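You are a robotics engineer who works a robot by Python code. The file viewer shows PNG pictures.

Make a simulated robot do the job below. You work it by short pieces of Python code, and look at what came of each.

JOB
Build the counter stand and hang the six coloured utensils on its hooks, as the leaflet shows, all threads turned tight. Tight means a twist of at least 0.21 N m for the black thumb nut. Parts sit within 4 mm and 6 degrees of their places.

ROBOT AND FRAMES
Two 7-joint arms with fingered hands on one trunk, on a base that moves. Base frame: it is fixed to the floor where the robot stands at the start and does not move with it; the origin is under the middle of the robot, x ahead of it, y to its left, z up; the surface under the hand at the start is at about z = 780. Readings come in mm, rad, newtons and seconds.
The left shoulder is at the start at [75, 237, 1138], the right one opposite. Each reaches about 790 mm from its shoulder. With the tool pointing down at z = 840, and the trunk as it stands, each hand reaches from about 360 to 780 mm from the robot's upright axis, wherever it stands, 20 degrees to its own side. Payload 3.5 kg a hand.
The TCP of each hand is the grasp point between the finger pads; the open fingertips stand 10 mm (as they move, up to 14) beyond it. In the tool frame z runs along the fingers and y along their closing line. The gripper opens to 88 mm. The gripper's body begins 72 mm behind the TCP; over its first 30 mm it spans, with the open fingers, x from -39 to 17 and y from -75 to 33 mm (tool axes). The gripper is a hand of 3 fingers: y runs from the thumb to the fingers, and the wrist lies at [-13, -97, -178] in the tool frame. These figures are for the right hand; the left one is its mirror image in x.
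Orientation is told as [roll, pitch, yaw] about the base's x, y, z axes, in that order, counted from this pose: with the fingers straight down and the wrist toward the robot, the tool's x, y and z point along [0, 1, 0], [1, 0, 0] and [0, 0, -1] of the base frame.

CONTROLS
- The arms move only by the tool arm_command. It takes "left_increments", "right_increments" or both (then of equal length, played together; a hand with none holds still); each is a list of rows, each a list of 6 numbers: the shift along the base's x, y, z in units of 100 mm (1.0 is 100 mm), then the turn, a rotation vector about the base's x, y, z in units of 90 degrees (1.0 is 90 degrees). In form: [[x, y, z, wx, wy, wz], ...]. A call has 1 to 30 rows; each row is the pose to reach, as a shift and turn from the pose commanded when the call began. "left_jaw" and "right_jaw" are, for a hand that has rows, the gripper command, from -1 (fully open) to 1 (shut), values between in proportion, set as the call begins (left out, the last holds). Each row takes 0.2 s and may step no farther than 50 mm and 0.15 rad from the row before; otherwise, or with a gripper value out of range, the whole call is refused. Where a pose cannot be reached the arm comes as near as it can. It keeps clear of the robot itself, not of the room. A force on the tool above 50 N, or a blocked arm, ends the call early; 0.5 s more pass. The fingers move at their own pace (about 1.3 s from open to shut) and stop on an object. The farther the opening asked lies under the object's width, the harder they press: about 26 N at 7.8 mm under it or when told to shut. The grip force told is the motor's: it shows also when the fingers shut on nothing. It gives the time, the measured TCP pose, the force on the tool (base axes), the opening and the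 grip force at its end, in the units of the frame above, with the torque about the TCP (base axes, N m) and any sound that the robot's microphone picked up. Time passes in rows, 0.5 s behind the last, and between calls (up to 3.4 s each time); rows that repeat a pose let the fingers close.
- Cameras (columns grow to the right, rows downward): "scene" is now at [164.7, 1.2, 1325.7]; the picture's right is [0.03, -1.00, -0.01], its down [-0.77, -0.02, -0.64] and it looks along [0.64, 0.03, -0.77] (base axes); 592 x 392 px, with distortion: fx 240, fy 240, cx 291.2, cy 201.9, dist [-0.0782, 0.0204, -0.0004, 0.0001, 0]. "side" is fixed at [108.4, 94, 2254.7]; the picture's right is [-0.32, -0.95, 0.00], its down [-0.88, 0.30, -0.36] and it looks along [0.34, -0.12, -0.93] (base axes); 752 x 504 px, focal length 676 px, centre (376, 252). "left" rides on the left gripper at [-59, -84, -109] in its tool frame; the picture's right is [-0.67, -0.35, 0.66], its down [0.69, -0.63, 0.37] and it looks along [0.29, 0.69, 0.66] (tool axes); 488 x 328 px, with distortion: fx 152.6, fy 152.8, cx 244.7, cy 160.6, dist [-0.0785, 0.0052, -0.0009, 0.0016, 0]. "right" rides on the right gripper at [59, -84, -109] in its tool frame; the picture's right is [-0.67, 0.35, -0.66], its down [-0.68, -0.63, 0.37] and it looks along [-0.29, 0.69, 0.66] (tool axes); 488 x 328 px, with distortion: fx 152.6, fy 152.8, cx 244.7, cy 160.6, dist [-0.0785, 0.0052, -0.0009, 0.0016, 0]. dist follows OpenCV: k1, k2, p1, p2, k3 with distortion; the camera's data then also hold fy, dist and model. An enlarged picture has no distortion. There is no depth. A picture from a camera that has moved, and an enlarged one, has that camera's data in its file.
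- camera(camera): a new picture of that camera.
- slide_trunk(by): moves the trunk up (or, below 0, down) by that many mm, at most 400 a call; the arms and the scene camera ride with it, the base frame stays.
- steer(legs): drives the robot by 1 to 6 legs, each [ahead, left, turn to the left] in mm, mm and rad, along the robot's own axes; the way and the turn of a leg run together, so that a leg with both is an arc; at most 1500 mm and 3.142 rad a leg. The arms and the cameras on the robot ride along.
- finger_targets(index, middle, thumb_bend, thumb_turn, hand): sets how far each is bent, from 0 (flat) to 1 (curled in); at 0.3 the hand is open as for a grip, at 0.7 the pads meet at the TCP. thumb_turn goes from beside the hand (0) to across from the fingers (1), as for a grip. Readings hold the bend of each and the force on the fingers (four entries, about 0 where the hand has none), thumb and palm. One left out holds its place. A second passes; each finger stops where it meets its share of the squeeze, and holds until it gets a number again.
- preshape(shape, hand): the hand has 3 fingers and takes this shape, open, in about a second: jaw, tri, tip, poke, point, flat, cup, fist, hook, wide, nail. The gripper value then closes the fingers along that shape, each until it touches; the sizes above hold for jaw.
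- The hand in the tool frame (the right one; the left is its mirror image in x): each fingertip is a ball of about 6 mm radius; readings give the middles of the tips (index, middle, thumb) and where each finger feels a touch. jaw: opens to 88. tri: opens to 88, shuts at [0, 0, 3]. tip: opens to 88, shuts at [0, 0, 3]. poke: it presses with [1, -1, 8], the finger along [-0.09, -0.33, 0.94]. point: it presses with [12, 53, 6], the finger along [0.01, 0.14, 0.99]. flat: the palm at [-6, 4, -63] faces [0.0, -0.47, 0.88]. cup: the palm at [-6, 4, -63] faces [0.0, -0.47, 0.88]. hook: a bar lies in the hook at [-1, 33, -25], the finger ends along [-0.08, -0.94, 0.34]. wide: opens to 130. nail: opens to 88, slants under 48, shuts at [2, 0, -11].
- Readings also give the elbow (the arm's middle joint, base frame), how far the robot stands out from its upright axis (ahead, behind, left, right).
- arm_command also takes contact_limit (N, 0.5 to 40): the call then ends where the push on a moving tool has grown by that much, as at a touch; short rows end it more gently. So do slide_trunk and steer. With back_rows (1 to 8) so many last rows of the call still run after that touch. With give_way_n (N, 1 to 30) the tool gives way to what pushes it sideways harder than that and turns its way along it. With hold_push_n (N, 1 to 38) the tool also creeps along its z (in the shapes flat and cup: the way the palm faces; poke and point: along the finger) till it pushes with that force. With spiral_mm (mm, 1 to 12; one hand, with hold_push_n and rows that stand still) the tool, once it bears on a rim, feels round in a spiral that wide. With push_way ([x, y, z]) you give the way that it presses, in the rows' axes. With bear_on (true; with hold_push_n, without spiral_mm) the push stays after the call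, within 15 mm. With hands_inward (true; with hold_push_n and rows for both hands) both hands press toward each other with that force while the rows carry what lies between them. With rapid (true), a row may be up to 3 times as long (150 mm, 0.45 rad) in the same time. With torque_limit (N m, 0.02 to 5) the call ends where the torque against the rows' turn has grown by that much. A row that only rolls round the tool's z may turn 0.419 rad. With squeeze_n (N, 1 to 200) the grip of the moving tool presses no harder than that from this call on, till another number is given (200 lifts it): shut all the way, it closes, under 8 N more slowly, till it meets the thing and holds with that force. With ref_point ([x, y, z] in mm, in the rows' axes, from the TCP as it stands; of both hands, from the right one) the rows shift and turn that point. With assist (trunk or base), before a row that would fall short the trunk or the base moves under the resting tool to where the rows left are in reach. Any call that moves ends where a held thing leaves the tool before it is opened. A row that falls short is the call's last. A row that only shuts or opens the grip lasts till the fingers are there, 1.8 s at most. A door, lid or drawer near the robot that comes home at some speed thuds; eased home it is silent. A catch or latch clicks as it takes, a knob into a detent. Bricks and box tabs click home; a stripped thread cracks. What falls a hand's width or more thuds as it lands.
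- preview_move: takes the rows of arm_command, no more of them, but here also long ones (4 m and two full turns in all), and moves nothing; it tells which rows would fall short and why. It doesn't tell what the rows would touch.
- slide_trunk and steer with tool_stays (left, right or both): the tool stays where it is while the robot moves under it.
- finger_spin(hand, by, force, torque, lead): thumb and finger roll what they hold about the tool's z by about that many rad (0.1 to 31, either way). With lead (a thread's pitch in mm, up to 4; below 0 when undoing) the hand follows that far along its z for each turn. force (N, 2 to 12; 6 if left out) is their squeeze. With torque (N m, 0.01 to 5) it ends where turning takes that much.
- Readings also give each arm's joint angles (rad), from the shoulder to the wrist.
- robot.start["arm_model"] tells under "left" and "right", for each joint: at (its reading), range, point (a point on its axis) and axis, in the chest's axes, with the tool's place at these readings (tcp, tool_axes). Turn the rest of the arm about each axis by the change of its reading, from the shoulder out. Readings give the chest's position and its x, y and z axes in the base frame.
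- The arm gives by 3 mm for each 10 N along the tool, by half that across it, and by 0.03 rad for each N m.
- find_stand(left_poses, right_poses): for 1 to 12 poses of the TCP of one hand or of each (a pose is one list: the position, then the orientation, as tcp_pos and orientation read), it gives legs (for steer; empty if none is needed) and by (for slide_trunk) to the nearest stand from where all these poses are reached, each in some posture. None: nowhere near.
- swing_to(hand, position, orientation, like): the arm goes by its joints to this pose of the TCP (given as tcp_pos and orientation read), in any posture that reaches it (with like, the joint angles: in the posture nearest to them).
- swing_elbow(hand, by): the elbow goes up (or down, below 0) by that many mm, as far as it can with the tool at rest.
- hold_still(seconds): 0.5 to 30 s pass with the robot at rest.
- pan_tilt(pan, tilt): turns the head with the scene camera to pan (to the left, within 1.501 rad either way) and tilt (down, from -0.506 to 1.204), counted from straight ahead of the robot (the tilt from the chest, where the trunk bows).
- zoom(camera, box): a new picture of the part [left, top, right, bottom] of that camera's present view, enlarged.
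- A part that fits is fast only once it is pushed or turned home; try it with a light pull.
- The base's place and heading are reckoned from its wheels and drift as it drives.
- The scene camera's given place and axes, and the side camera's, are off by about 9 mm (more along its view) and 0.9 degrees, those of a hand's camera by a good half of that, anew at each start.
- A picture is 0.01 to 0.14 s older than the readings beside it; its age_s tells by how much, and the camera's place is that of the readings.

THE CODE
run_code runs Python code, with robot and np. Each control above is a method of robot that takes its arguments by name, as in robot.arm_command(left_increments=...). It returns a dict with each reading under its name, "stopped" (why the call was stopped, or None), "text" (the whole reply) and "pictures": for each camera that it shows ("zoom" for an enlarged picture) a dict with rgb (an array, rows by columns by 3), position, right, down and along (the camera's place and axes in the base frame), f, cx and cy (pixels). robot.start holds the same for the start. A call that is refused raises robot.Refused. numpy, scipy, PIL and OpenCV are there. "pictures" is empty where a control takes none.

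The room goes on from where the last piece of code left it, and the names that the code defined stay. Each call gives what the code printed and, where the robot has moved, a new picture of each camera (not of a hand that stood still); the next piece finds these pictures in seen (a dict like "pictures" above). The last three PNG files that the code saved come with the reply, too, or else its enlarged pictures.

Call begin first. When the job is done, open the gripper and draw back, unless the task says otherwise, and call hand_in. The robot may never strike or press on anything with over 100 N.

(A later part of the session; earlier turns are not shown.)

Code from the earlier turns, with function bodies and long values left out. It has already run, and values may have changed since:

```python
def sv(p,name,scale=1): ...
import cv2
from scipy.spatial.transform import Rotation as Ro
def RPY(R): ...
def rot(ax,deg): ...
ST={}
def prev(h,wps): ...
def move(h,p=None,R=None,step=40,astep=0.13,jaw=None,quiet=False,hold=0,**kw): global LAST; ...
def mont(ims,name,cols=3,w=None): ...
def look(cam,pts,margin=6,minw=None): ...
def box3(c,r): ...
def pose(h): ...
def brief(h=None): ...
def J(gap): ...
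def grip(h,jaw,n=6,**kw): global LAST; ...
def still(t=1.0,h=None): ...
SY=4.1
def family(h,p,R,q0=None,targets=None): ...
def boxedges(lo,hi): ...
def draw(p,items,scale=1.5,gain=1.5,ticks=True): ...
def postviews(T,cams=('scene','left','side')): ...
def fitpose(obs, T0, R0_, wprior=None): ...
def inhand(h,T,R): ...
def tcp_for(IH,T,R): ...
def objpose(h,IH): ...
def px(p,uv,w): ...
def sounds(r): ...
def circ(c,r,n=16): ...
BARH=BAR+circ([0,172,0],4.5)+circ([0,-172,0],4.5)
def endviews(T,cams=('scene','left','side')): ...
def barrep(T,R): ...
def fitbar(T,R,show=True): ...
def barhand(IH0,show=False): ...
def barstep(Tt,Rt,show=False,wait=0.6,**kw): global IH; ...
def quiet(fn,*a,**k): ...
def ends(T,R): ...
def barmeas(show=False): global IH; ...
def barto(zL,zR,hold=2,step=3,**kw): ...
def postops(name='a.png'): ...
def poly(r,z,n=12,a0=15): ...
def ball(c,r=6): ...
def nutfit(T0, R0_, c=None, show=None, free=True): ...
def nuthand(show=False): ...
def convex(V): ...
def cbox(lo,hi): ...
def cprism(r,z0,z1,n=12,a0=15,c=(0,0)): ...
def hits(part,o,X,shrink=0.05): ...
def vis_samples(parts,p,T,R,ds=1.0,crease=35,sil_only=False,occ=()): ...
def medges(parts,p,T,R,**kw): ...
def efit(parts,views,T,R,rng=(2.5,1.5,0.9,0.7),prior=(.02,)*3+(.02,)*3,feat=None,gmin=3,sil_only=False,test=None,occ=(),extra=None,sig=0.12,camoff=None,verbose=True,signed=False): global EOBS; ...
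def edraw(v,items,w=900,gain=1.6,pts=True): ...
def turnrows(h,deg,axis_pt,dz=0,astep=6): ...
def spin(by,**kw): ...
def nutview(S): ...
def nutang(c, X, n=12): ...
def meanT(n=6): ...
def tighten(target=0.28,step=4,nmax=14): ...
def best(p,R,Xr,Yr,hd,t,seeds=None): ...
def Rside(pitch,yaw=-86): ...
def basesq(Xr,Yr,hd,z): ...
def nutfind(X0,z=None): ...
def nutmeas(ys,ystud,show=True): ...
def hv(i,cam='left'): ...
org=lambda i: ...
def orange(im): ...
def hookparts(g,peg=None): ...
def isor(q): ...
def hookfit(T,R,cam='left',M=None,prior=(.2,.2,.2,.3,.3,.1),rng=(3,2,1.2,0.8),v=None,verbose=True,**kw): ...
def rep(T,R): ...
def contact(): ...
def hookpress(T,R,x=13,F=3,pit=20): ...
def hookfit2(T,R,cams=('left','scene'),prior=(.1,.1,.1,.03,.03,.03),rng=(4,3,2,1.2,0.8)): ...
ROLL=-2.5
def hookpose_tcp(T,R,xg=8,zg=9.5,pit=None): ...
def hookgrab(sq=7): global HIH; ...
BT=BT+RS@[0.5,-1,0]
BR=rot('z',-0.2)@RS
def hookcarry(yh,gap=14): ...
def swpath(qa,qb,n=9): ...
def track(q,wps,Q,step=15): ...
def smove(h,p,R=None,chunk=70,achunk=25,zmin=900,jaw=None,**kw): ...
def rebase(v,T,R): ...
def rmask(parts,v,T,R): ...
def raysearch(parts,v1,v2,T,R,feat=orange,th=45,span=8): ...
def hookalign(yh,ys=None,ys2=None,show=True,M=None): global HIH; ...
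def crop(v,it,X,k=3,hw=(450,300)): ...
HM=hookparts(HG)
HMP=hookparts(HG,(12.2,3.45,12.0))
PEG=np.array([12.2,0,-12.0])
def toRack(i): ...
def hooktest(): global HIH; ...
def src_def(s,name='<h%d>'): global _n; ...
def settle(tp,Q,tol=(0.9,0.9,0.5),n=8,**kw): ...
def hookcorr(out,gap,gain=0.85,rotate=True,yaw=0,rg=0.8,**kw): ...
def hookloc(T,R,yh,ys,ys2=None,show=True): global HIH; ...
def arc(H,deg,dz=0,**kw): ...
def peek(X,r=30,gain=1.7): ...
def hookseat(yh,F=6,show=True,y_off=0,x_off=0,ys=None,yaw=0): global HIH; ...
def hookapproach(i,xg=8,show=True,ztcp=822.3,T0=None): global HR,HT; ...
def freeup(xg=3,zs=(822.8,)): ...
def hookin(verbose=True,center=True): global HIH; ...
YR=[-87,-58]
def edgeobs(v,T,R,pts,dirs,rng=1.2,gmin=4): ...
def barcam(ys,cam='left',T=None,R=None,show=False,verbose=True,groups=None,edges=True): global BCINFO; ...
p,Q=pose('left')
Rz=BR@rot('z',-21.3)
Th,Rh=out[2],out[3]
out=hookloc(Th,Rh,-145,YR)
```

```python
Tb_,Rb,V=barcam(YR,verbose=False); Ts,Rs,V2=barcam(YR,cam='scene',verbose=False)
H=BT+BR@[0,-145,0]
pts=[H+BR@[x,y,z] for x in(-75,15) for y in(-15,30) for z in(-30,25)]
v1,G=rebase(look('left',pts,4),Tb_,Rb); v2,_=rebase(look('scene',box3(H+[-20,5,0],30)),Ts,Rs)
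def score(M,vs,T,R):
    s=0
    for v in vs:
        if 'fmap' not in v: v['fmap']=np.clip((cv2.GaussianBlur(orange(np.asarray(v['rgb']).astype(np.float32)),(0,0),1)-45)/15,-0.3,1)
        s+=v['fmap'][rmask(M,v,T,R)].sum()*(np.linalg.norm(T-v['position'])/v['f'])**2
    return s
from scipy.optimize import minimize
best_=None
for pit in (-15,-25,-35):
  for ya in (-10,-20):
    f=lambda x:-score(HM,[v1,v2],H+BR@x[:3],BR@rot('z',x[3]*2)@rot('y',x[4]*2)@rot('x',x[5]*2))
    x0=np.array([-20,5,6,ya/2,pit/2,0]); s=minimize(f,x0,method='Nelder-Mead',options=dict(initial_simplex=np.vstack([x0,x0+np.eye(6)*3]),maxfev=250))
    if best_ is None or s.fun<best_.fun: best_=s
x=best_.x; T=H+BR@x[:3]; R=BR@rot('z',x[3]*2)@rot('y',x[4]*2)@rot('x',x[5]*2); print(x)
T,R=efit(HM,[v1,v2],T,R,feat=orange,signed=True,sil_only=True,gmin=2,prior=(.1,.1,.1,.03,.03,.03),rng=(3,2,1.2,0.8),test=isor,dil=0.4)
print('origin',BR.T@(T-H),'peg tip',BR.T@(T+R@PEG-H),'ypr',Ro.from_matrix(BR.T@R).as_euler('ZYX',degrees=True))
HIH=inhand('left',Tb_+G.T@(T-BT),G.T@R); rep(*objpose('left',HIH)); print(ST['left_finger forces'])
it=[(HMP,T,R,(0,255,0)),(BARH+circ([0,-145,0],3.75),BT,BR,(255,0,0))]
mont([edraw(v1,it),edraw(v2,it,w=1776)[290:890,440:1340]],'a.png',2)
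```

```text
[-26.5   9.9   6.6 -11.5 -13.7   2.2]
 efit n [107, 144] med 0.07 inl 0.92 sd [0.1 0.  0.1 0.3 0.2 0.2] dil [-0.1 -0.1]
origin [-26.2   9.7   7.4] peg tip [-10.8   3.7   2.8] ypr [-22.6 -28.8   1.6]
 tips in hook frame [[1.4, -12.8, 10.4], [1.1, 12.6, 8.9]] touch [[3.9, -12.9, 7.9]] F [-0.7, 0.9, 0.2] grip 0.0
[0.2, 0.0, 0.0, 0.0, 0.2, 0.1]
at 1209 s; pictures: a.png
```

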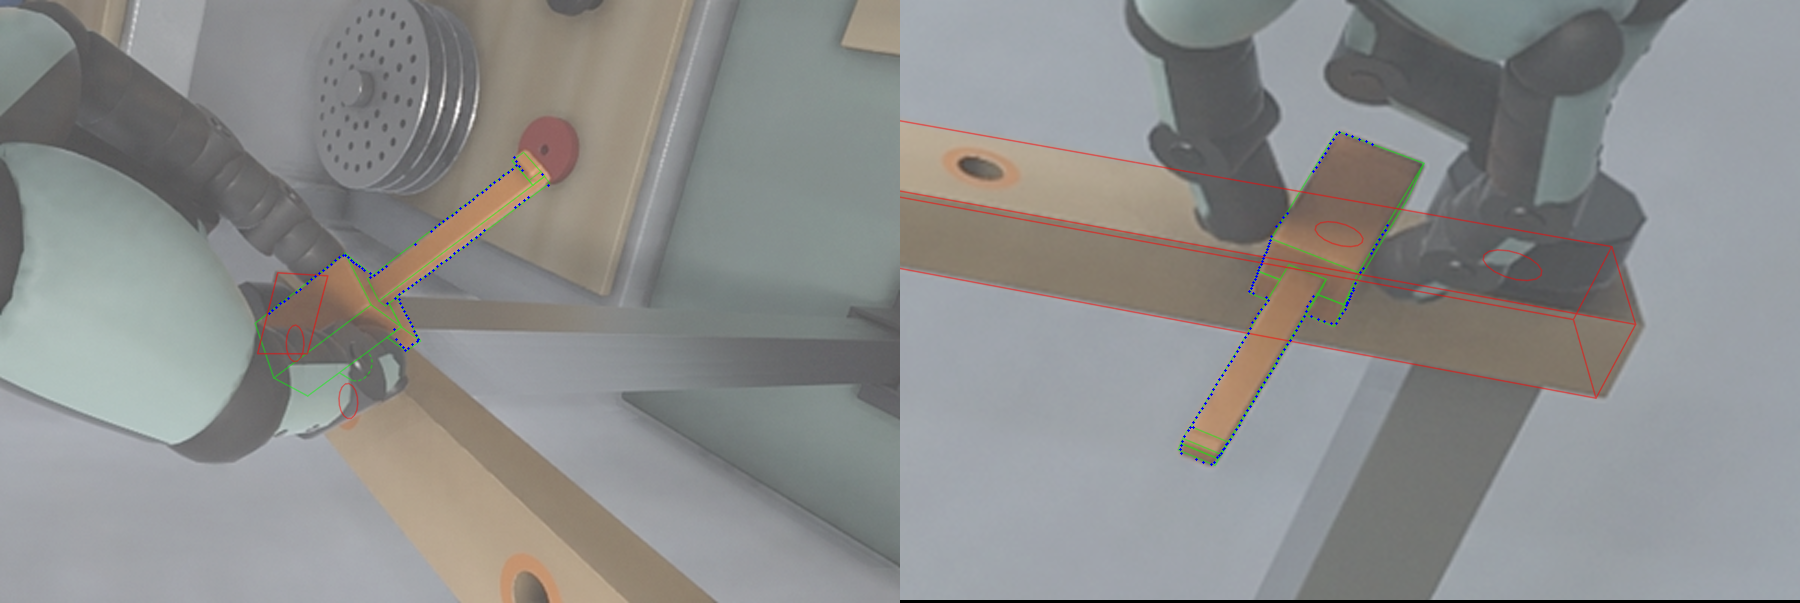

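```python
grip('left',1,n=8,squeeze_n=8)
T,R,v=hookin(); rep(T,R); print(Ro.from_matrix(BR.T@R).as_euler('ZYX',degrees=True))
sv({'rgb':edraw(v,[(HMP,T,R,(0,255,0))])},'a.png')
```

```text
left: p=[ 885.3 -424.8 1142.3] rpy=[  21.    -2.5 -109.6] F=[-0.1 -1.1 -0.1] T=[0.02, 0.03, 0.02] gap=11.0 grip=7.8 el=[ 623. -194. 1229.] q=[0.75, 0.95, 0.19, 0.9, 1.78, -1.78, -0.9]
   tips [[-1.1, 11.0, 3.4], [7.7, -2.3, -48.8], [0.0, -9.3, 2.9]] ff [7.2, 0.1, 0.0, 0.0, 7.1, 0.1] [('left_touch', [[-0.8, 7.9, 3.0], None, [0.0, -6.2, 3.5]])]
 efit n [114] med 0.03 inl 0.95 sd [0.2 0.3 0.3 1.2 0.6 0.7] dil [-0.2]
 tips in hook frame [[2.2, -11.6, 8.6], [2.0, 8.7, 7.6]] touch [[2.3, -8.4, 8.7], [2.1, 5.6, 7.2]] F [-0.1, -1.1, -0.1] grip 7.8
[-26.5 -26.8   2.9]
at 1211 s; pictures: scene, side, a.png
```

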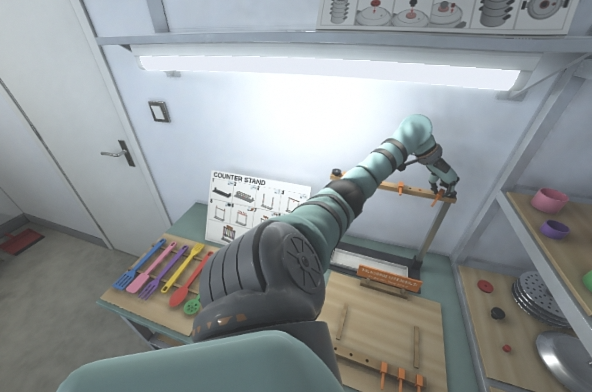

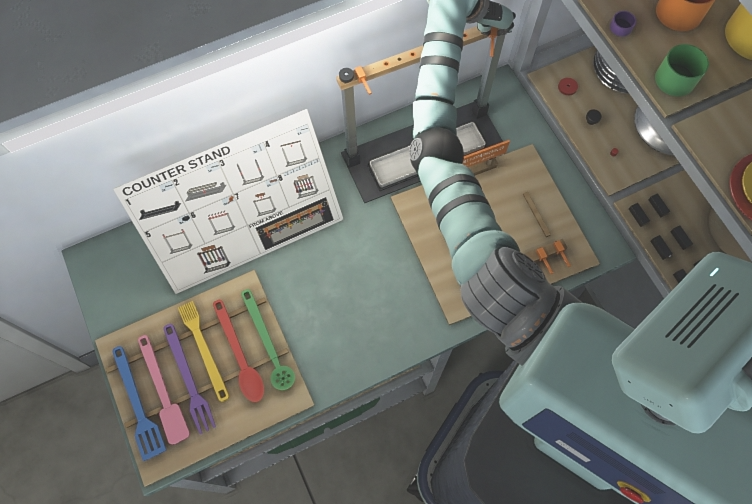

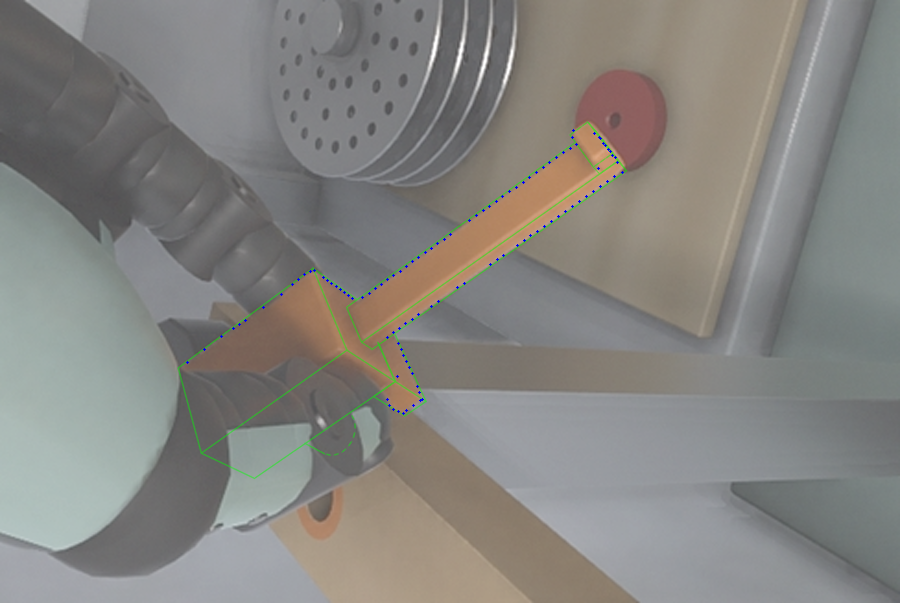

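```python
p,Q=pose('left'); move('left',p+[0,0,20],Q,step=4)
T,R,v=hookin(); rep(T,R)
Rt=BR@rot('z',-24); Tt=H+[0,0,14]-Rt@PEG; tp,Qt=tcp_for(HIH,Tt,Rt); print(tp,np.degrees(RPY(Qt)),'cam',tp+Qt@[-59,-84,-109]); print(prev('left',[(tp,Qt)]))
move('left',tp,Qt,step=5,astep=0.06,contact_limit=4)
T,R,v=hookin(); rep(T,R)
out=hookalign(-145,ys=[-145,-87,-58],ys2=YR)
```

```text
left: p=[ 885.4 -424.4 1161.1] rpy=[  21.    -2.5 -109.6] F=[-0.8 -0.1 -0.4] T=[-0.01, -0.01, -0.01] gap=10.9 grip=8.3 el=[ 623. -196. 1239.] q=[0.78, 0.97, 0.18, 0.9, 1.8, -1.82, -0.86]
 efit n [119] med 0.03 inl 0.95 sd [0.2 0.4 0.3 1.2 0.7 0.8] dil [-0.2]
 tips in hook frame [[2.8, -12.7, 6.9], [3.2, 7.6, 6.3]] touch [[3.3, -9.2, 7.3], [2.5, 4.0, 6.6]] F [-0.8, -0.1, -0.4] grip 8.3
[ 904.4 -431.8 1157.7] [  -5.7   -2.6 -107.9] cam [ 886.2 -332.2 1268. ]
left hand would fall short: row 1 (row 1: the arm is stretched; short by 13.0 mm and 0.279 rad; no clear posture reaches the last pose from here; it does with the base 71.0 mm ahead and 71.0 to the left and the trunk moved by -150.0; with assist the robot looks for a place from which the rows are in reach)
left fingertips at the last pose, as now bent (base frame): [[897.0, -436.0, 1156.0], [915.0, -425.0, 1206.0], [904.0, -416.0, 1156.0]]
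left: p=[ 892.  -427.1 1161.3] rpy=[  10.5   -2.9 -108.9] F=[-0.4  1.5 -0.7] T=[0.02, -0.02, 0.01] gap=10.9 grip=7.9 el=[ 628. -254. 1322.] q=[1.19, 0.97, 0.07, 0.25, 1.72, -1.88, -1.04]
 efit n [88] med 0.03 inl 0.93 sd [0.2 0.4 0.4 1.3 0.7 0.7] dil [-0.2]
 tips in hook frame [[3.5, -13.7, 7.4], [4.1, 6.6, 6.4]] touch [[4.2, -10.3, 7.4], [3.5, 3.2, 6.4]] F [-0.4, 1.5, -0.7] grip 7.9
 efit n [103, 115] med 0.08 inl 0.83 sd [0.1 0.  0.1 0.3 0.2 0.1] dil [-0.1 -0.1]
peg tip - hole [-8.   0.7 18.2] (hand cam alone [-8.1  3.7 20. ] 2.5 ) hook rot [ -3.5 -16.2 -24. ] bar [1.3 1.8 0.1] [ 3.6 -0.8 -1. ] F [-0.4, 1.5, -0.7] grip 7.9
at 1214 s; pictures: scene, left, side, a.png
```

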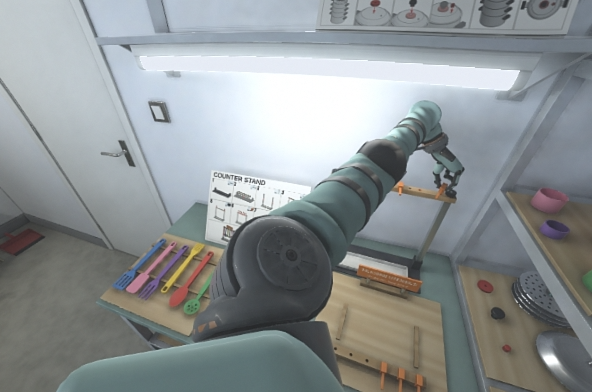

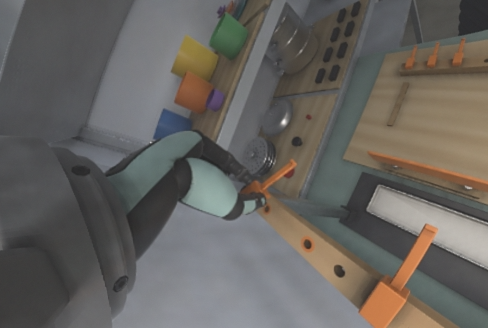

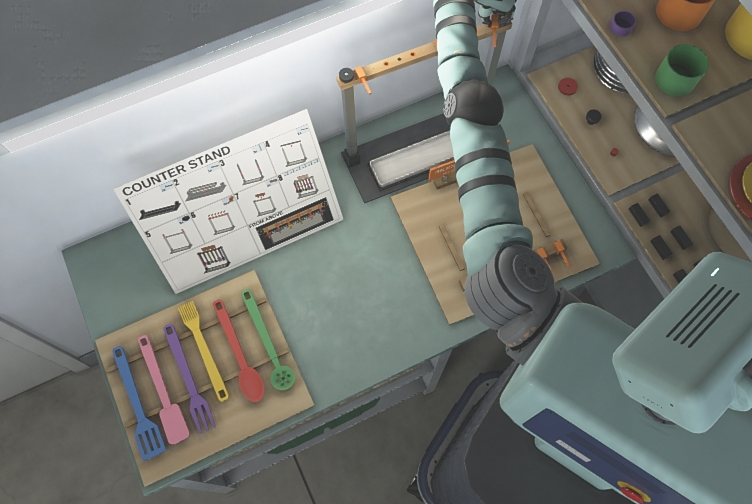

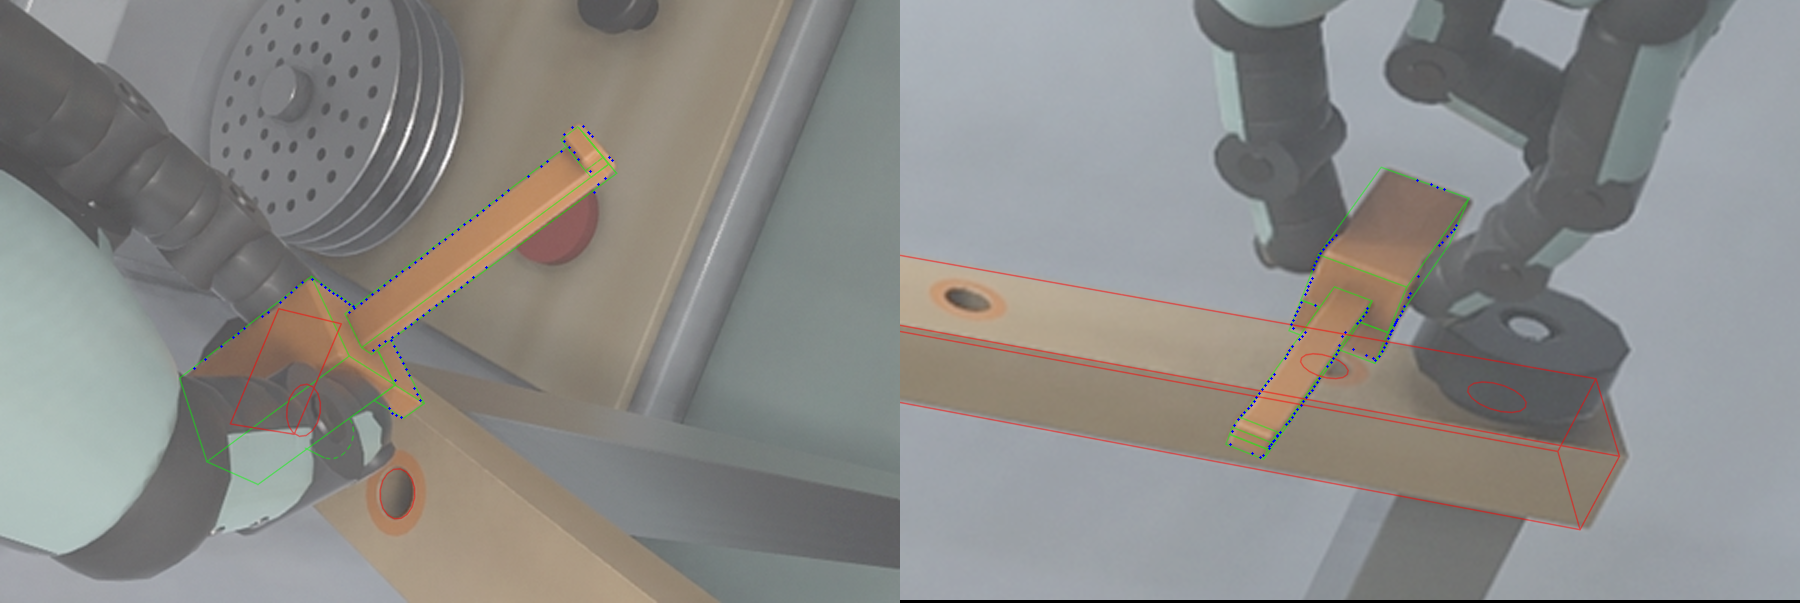

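```python
HIH0=HIH
Q=rot('z',SY)@rot('x',ROLL)@Rside(22,-90); R_=Q@HIH[1]; ya=Ro.from_matrix(BR.T@R_).as_euler('ZYX',degrees=True); print(ya)
Q=rot('z',-ya[0])@Q
pegT=Q@(HIH[0]+HIH[1]@PEG)
p1=BT+BR@[-21,-116,14]-pegT
move('left',p1,Q,step=6,astep=0.06,contact_limit=4)
move('left',BT+BR@[-20,-116,-3]-pegT,Q,step=3,contact_limit=2.8)
def hookshow(yh,ys,ys2=None,show=True):
    o=hookalign(yh,ys=ys,ys2=ys2 or ys,show=show); rep(*objpose('left',HIH)); return o
out=hookshow(-116,YR)
```

```text
[ -0.7 -28.1   0.3]
left: p=[ 872.2 -408.6 1151.8] rpy=[ 21.9  -2.6 -85.2] F=[ 0.8 -0.3  0.3] T=[0.02, -0.02, -0.02] gap=10.9 grip=7.9 el=[ 605. -154. 1191.] q=[0.53, 0.95, 0.23, 1.34, 1.48, -1.62, -0.36]
left: p=[ 873.7 -408.1 1136.4] rpy=[ 21.8  -2.5 -85.3] F=[0.3 0.5 0.8] T=[0.0, 0.01, 0.0] gap=10.9 grip=7.7 el=[ 601. -149. 1185.] q=[0.51, 0.93, 0.24, 1.34, 1.46, -1.58, -0.39]
 efit n [97, 135] med 0.08 inl 0.88 sd [0.1 0.1 0.1 0.3 0.2 0.2] dil [-0.2 -0.1]
peg tip - hole [-22.   -0.6  -2.3] (hand cam alone [-24.    1.5  -0.6] 4.0 ) hook rot [  1.3 -27.9   0.2] bar [1.3 0.7 0. ] [ 4.1 -0.8 -1.1] F [0.3, 0.5, 0.8] grip 7.7
 tips in hook frame [[3.9, -12.1, 7.6], [4.4, 8.2, 7.0]] touch [[4.9, -8.9, 7.8], [2.9, 4.1, 7.0]] F [0.3, 0.5, 0.8] grip 7.7
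at 1218 s; pictures: scene, left, side, a.png
```

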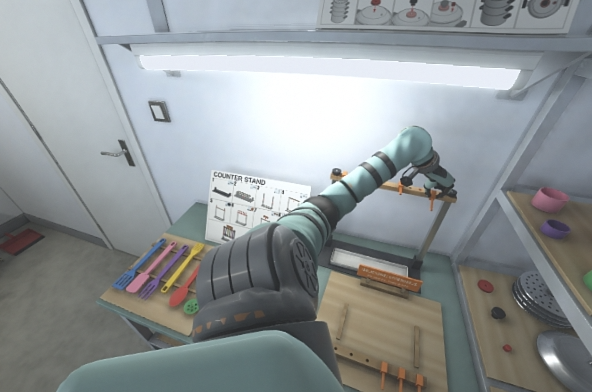

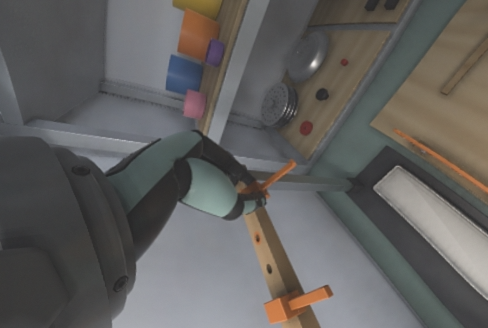

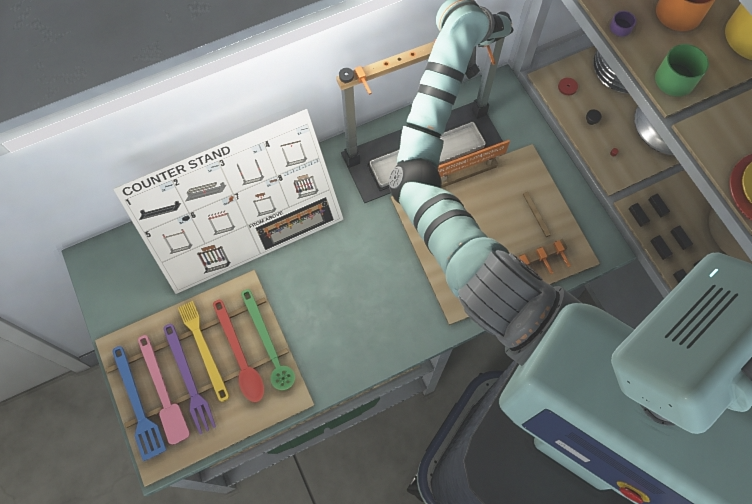

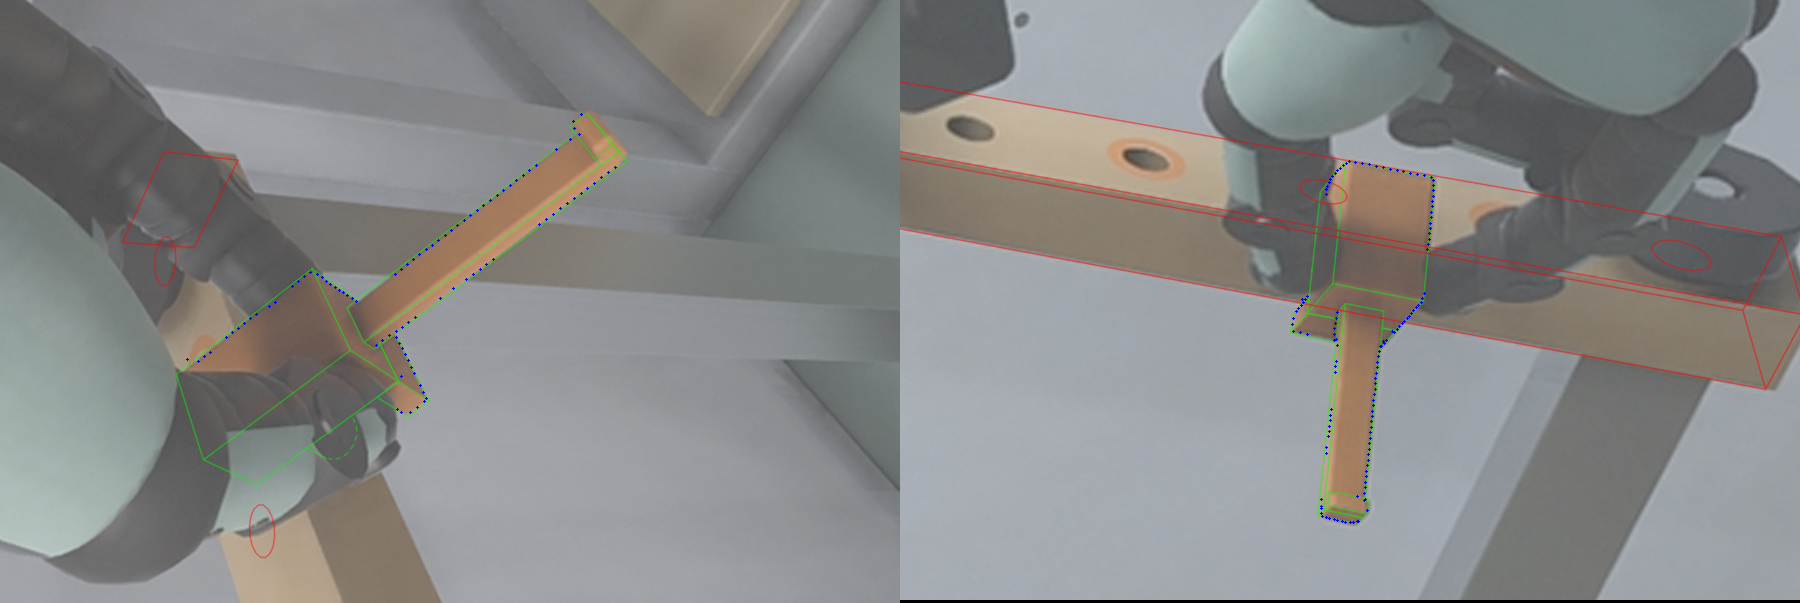

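```python
p,Q=pose('left'); move('left',p+BR@[3,0,-2.5],Q,step=2,contact_limit=3,quiet=True)
p,_=pose('left'); move('left',p+BR@[7,0,0.5],Q,step=1.2,contact_limit=3); still(0.5,'left')
def hookscan(pits=(0,6,12,18,24,30)):
    global HIH
    T,R=objpose('left',HIH); p,Q=pose('left'); c=contact(); v=look('left',[T+R@[x,y,z] for x in(-48,25) for y in(-10,10) for z in(-25,30)],4); b=None
    for a in pits:
        D=Ro.from_rotvec(R[:,1]*np.radians(a)).as_matrix(); s=score(HM,[v],c+D@(T-c),D@R)
        if b is None or s>b[0]: b=(s,a,c+D@(T-c),D@R)
    print('pivot',b[1]); HIH=inhand('left',b[2],b[3]); return hookin()
hookscan(np.arange(-4,34,2)); out=hookshow(-116,YR)
```

```text
left: p=[ 883.  -407.3 1133.9] rpy=[ 22.   -2.3 -85.2] F=[-0.9 -0.4  0.2] T=[-0.03, 0.0, -0.04] gap=11.4 grip=8.0 el=[ 605. -156. 1188.] q=[0.54, 0.93, 0.23, 1.27, 1.46, -1.57, -0.43]
left meanF [-0.91, -0.29, 0.09] F [-1.6, -0.2, 0.3] T [-0.02, 0.01, -0.03] ff [7.4, 0.0, 0.0, 0.1, 7.2, 0.1] touch [[-0.3, 7.1, 3.4], None, [-0.3, -7.0, 2.7]]
pivot 12
 efit n [119] med 0.05 inl 0.94 sd [0.3 0.3 0.3 0.9 0.7 0.7] dil [-0.2]
 efit n [97, 120] med 0.10 inl 0.90 sd [0.1 0.1 0.1 0.4 0.2 0.2] dil [-0.2 -0.2]
peg tip - hole [-16.   -1.   -7.6] (hand cam alone [-17.9   0.6  -5.8] 3.0 ) hook rot [ -0.3 -19.9   2. ] bar [4.  0.3 0.3] [ 6.5 -0.9 -1.1] F [-1.6, -0.2, 0.3] grip 8.4
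 tips in hook frame [[4.2, -11.0, 8.6], [3.8, 10.8, 8.9]] touch [[3.3, -6.9, 8.1], [3.4, 7.2, 8.3]] F [-1.6, -0.2, 0.3] grip 8.4
at 1222 s; pictures: scene, left, side, a.png
```

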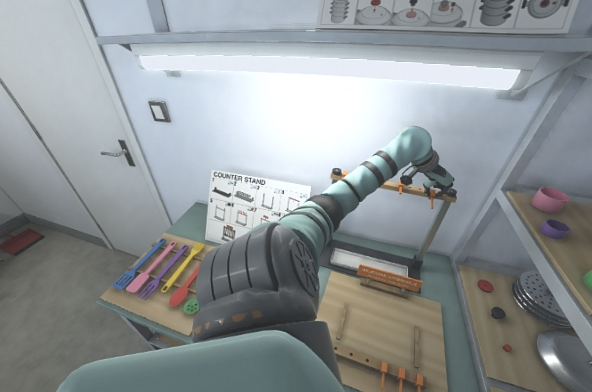

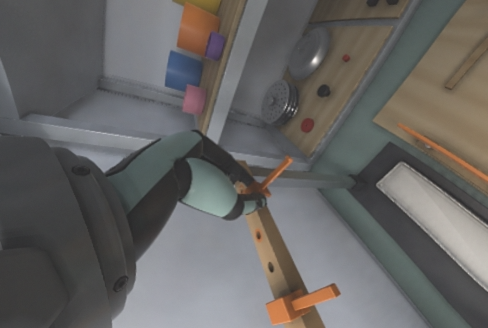

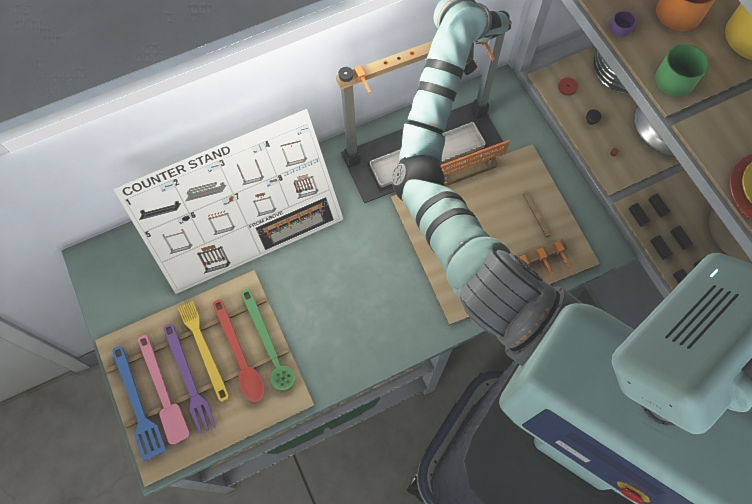

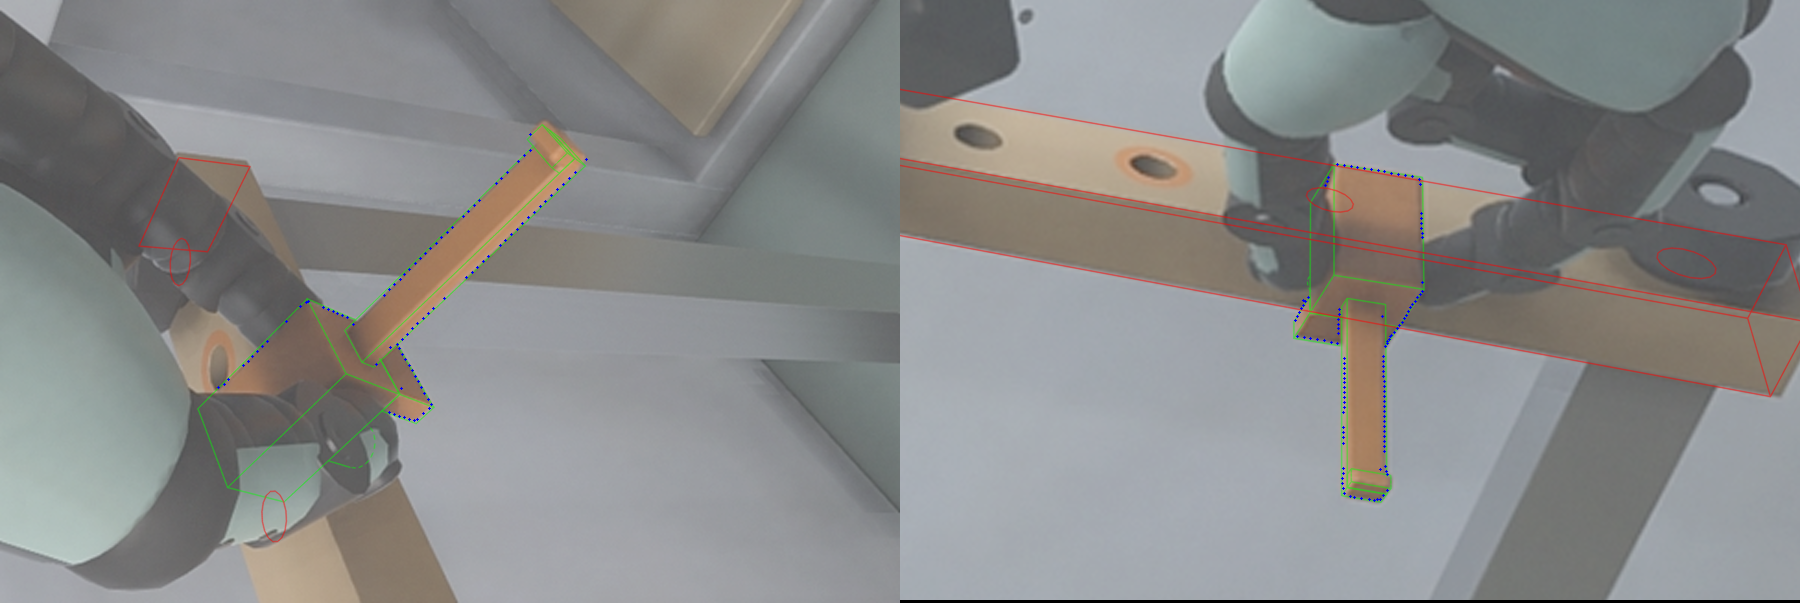

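```python
p,_=pose('left'); move('left',p+BR@[7,0,3.5],Q,step=1.2,contact_limit=3); still(0.5,'left')
hookscan(np.arange(-4,30,2)); out=hookshow(-116,YR)
```

```text
left: p=[ 889.7 -407.2 1137. ] rpy=[ 21.9  -2.3 -85.3] F=[-0.2  0.3  0.2] T=[-0.02, -0.02, 0.01] gap=10.2 grip=8.0 el=[ 607. -160. 1192.] q=[0.56, 0.93, 0.23, 1.24, 1.46, -1.57, -0.45]
left meanF [-0.31, -0.17, 0.12] F [-0.7, 0.1, -0.6] T [0.01, 0.01, 0.04] ff [6.6, 0.1, 0.0, 0.1, 6.9, 0.0] touch [[-0.5, 8.7, 2.6], None, [0.9, -4.7, 2.3]]
pivot 24
 efit n [93] med 0.09 inl 0.89 sd [1.1 1.  1.1 1.1 0.5 0.7] dil [-0.1]
 efit n [89, 114] med 0.12 inl 0.72 sd [0.1 0.1 0.1 0.5 0.2 0.2] dil [-0.2 -0.1]
peg tip - hole [-19.2  -2.7  -8.8] (hand cam alone [-15.8  -4.9 -10.7] -4.5 ) hook rot [-0.2  8.7 -1. ] bar [ 1.9  1.6 -0.5] [ 5.7 -0.9 -1.1] F [-0.7, 0.1, -0.6] grip 8.2
 tips in hook frame [[5.7, -9.2, 8.7], [6.6, 8.7, 8.7]] touch [[5.6, -9.2, 8.9], [6.4, 4.3, 9.4]] F [-0.7, 0.1, -0.6] grip 8.2
at 1225 s; pictures: scene, left, side, a.png
```

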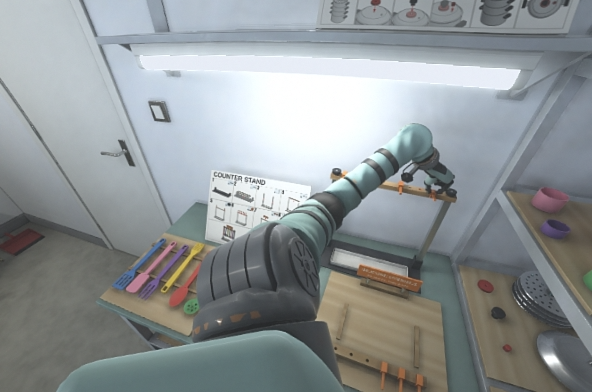

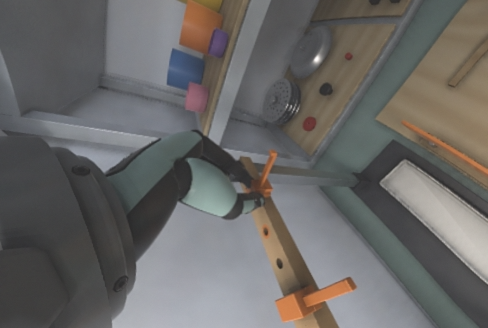

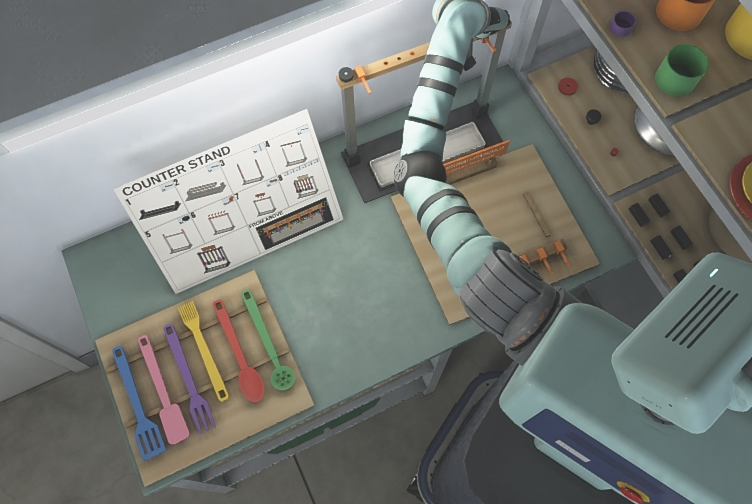

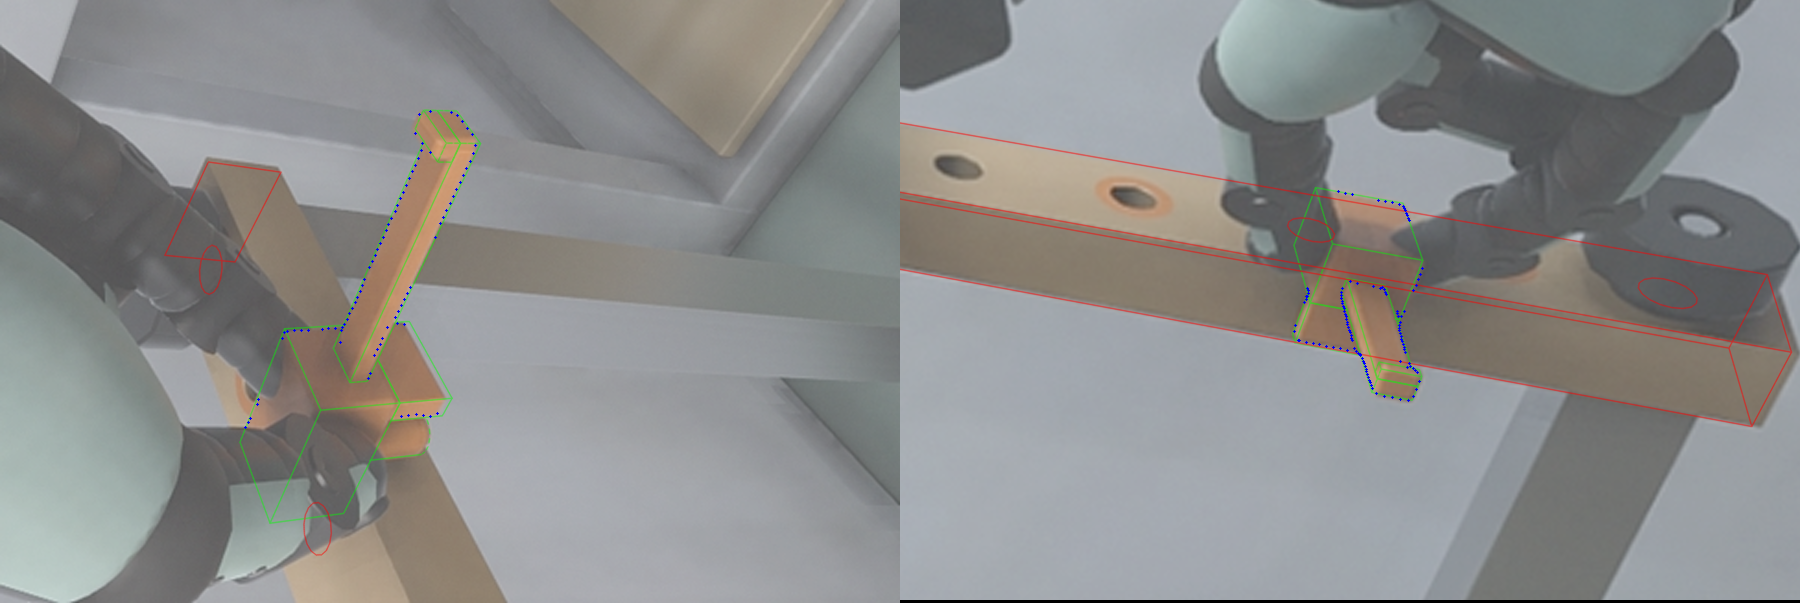

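```python
p,Q=pose('left'); move('left',p+BR@[-5,0,0],Q,step=2,quiet=True); p,_=pose('left'); move('left',p+[0,0,24],Q,step=4); still(1,'left'); print(ST['left_fingertips'])
T,R,v=hookin(); rep(T,R); out=hookshow(-116,YR)
```

```text
left: p=[ 886.4 -406.9 1162.2] rpy=[ 22.   -2.5 -85.2] F=[-1.8 -0.2 -0.5] T=[0.01, 0.0, -0.02] gap=10.2 grip=7.9 el=[ 611. -162. 1202.] q=[0.58, 0.95, 0.24, 1.27, 1.48, -1.64, -0.4]
left meanF [-0.11, 0.25, -0.07] F [0.2, 0.0, -0.8] T [-0.01, 0.03, -0.02] ff [6.8, 0.0, 0.0, 0.0, 6.8, 0.1] touch [[0.0, 8.9, 3.9], None, [-0.1, -5.4, 2.4]]
[[-0.5, 8.7, 2.8], [7.7, -2.3, -48.8], [-0.4, -9.2, 1.2]]
 efit n [111] med 0.08 inl 0.83 sd [0.7 0.6 0.7 0.9 0.4 0.5] dil [-0.]
 tips in hook frame [[1.8, -8.0, 12.7], [1.4, 10.0, 13.1]] touch [[2.7, -8.3, 12.0], [2.1, 6.1, 12.4]] F [0.2, 0.0, -0.8] grip 7.1
 efit n [119, 101] med 0.13 inl 0.73 sd [0.1 0.1 0.1 0.4 0.1 0.2] dil [-0.1 -0.2]
peg tip - hole [-20.5  -2.3  14.3] (hand cam alone [-18.1  -4.1  12.4] -3.5 ) hook rot [-0.2  6.9 -0.2] bar [ 2.8  1.2 -1.3] [ 5.  -1.  -1.7] F [0.2, 0.0, -0.8] grip 7.1
 tips in hook frame [[2.9, -8.9, 11.8], [2.0, 9.0, 12.6]] touch [[3.9, -9.1, 11.1], [2.9, 5.2, 11.8]] F [0.2, 0.0, -0.8] grip 7.1
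at 1228 s; pictures: scene, left, side, a.png
```

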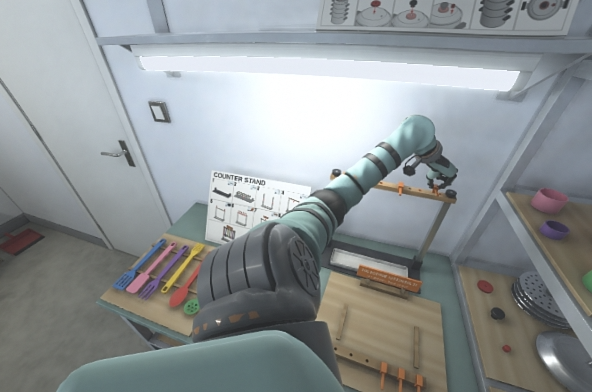

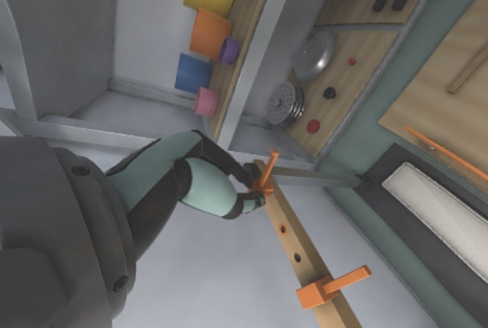

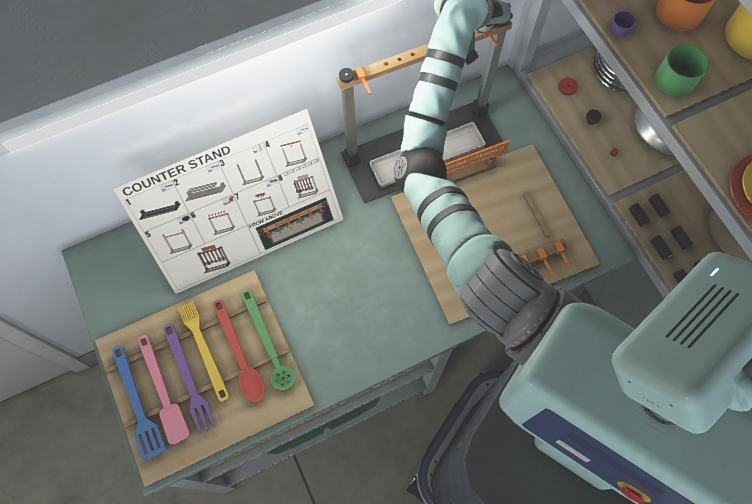

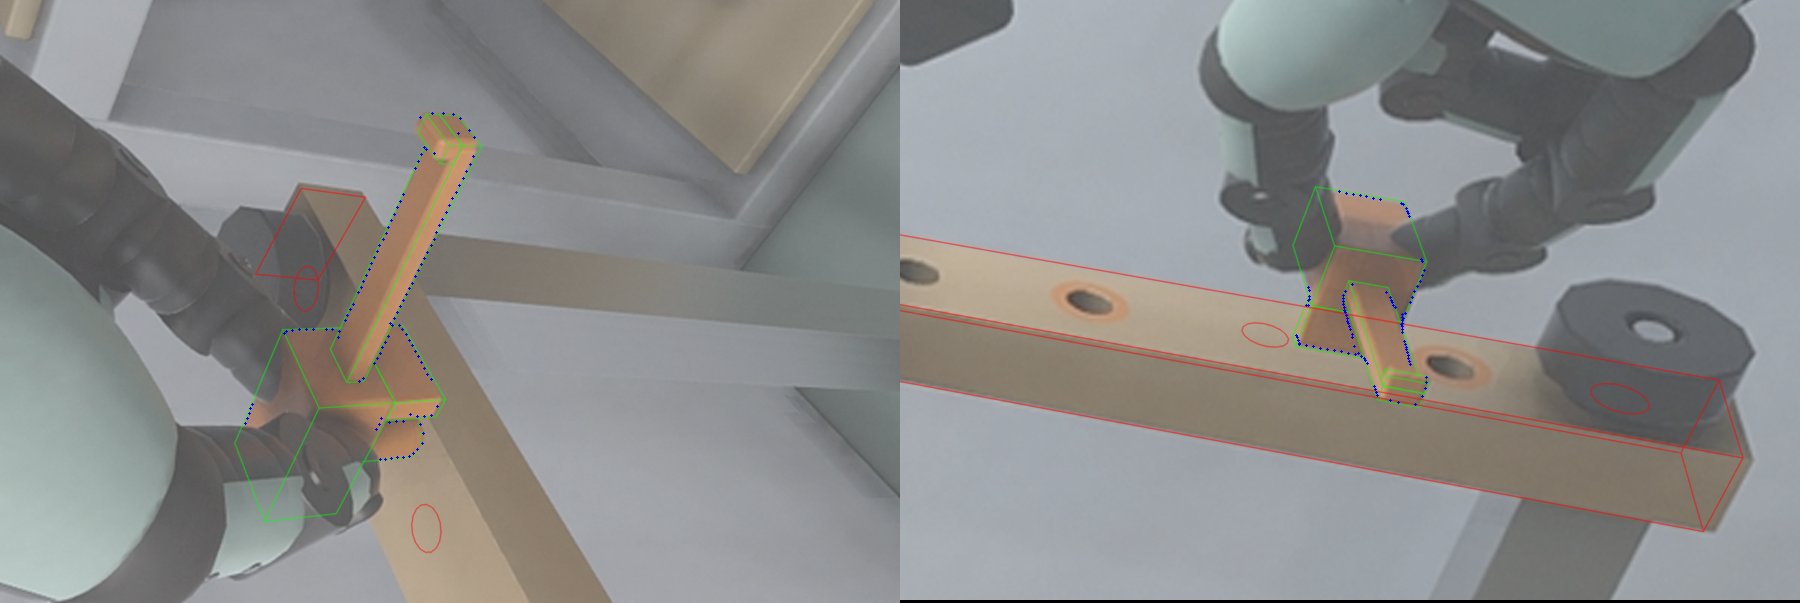

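```python
Rt=BR@rot('z',-24); Tt=H+[0,0,11]-Rt@PEG; tp,Qt=tcp_for(HIH,Tt,Rt); print(tp,np.degrees(RPY(Qt))); s=prev('left',[(tp+[0,0,-15],Qt)]); print(s)
if s.startswith('every'):
    move('left',tp,Qt,step=5,astep=0.06,contact_limit=4)
    out=hookalign(-145,ys=[-145,-87,-58],ys2=YR,show=False); out=hookshow(-145,[-145,-87,-58],YR)
```

```text
[ 903.  -429.8 1159.2] [  28.8   -2.2 -109.5]
every row is in reach
left fingertips at the last pose, as now bent (base frame): [[895.0, -432.0, 1141.0], [884.0, -414.0, 1190.0], [902.0, -415.0, 1141.0]]
left: p=[ 901.8 -428.9 1158.4] rpy=[  28.6   -2.5 -109.2] F=[ 0.7  0.5 -0.5] T=[0.03, -0.05, 0.0] gap=7.7 grip=8.1 el=[ 621. -196. 1226.] q=[0.74, 0.92, 0.26, 0.95, 1.67, -1.7, -0.98]
 efit n [10, 82] med 0.09 inl 0.78 sd [0.4 0.1 0.2 0.4 0.2 0.2] dil [0.1 0.1]
peg tip - hole [ 5.5 -3.5  6.1] (hand cam alone [ 1.4  4.2 12.3] 7.5 ) hook rot [  1.4  -0.5 -16.5] bar [ 0.8  0.9 -0.8] [ 4.3 -1.  -1.3] F [0.7, 0.5, -0.5] grip 8.1
 efit n [19, 47] med 0.11 inl 0.78 sd [0.2 0.1 0.1 0.6 0.5 0.4] dil [ 0.  -0.1]
peg tip - hole [ 0.4 -4.8  3.4] (hand cam alone [ 0.4 -3.8  4.5] 1.5 ) hook rot [  0.6  10.7 -26. ] bar [ 0.8  0.8 -0.8] [ 4.3 -1.  -1.3] F [0.7, 0.5, -0.5] grip 8.1
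 tips in hook frame [[-5.4, -7.5, 15.4], [-8.1, 10.8, 14.2]] touch [[-5.3, -7.4, 15.2], [-5.6, 5.8, 14.8]] F [0.7, 0.5, -0.5] grip 8.1
at 1230 s; pictures: scene, left, side, a.png
```

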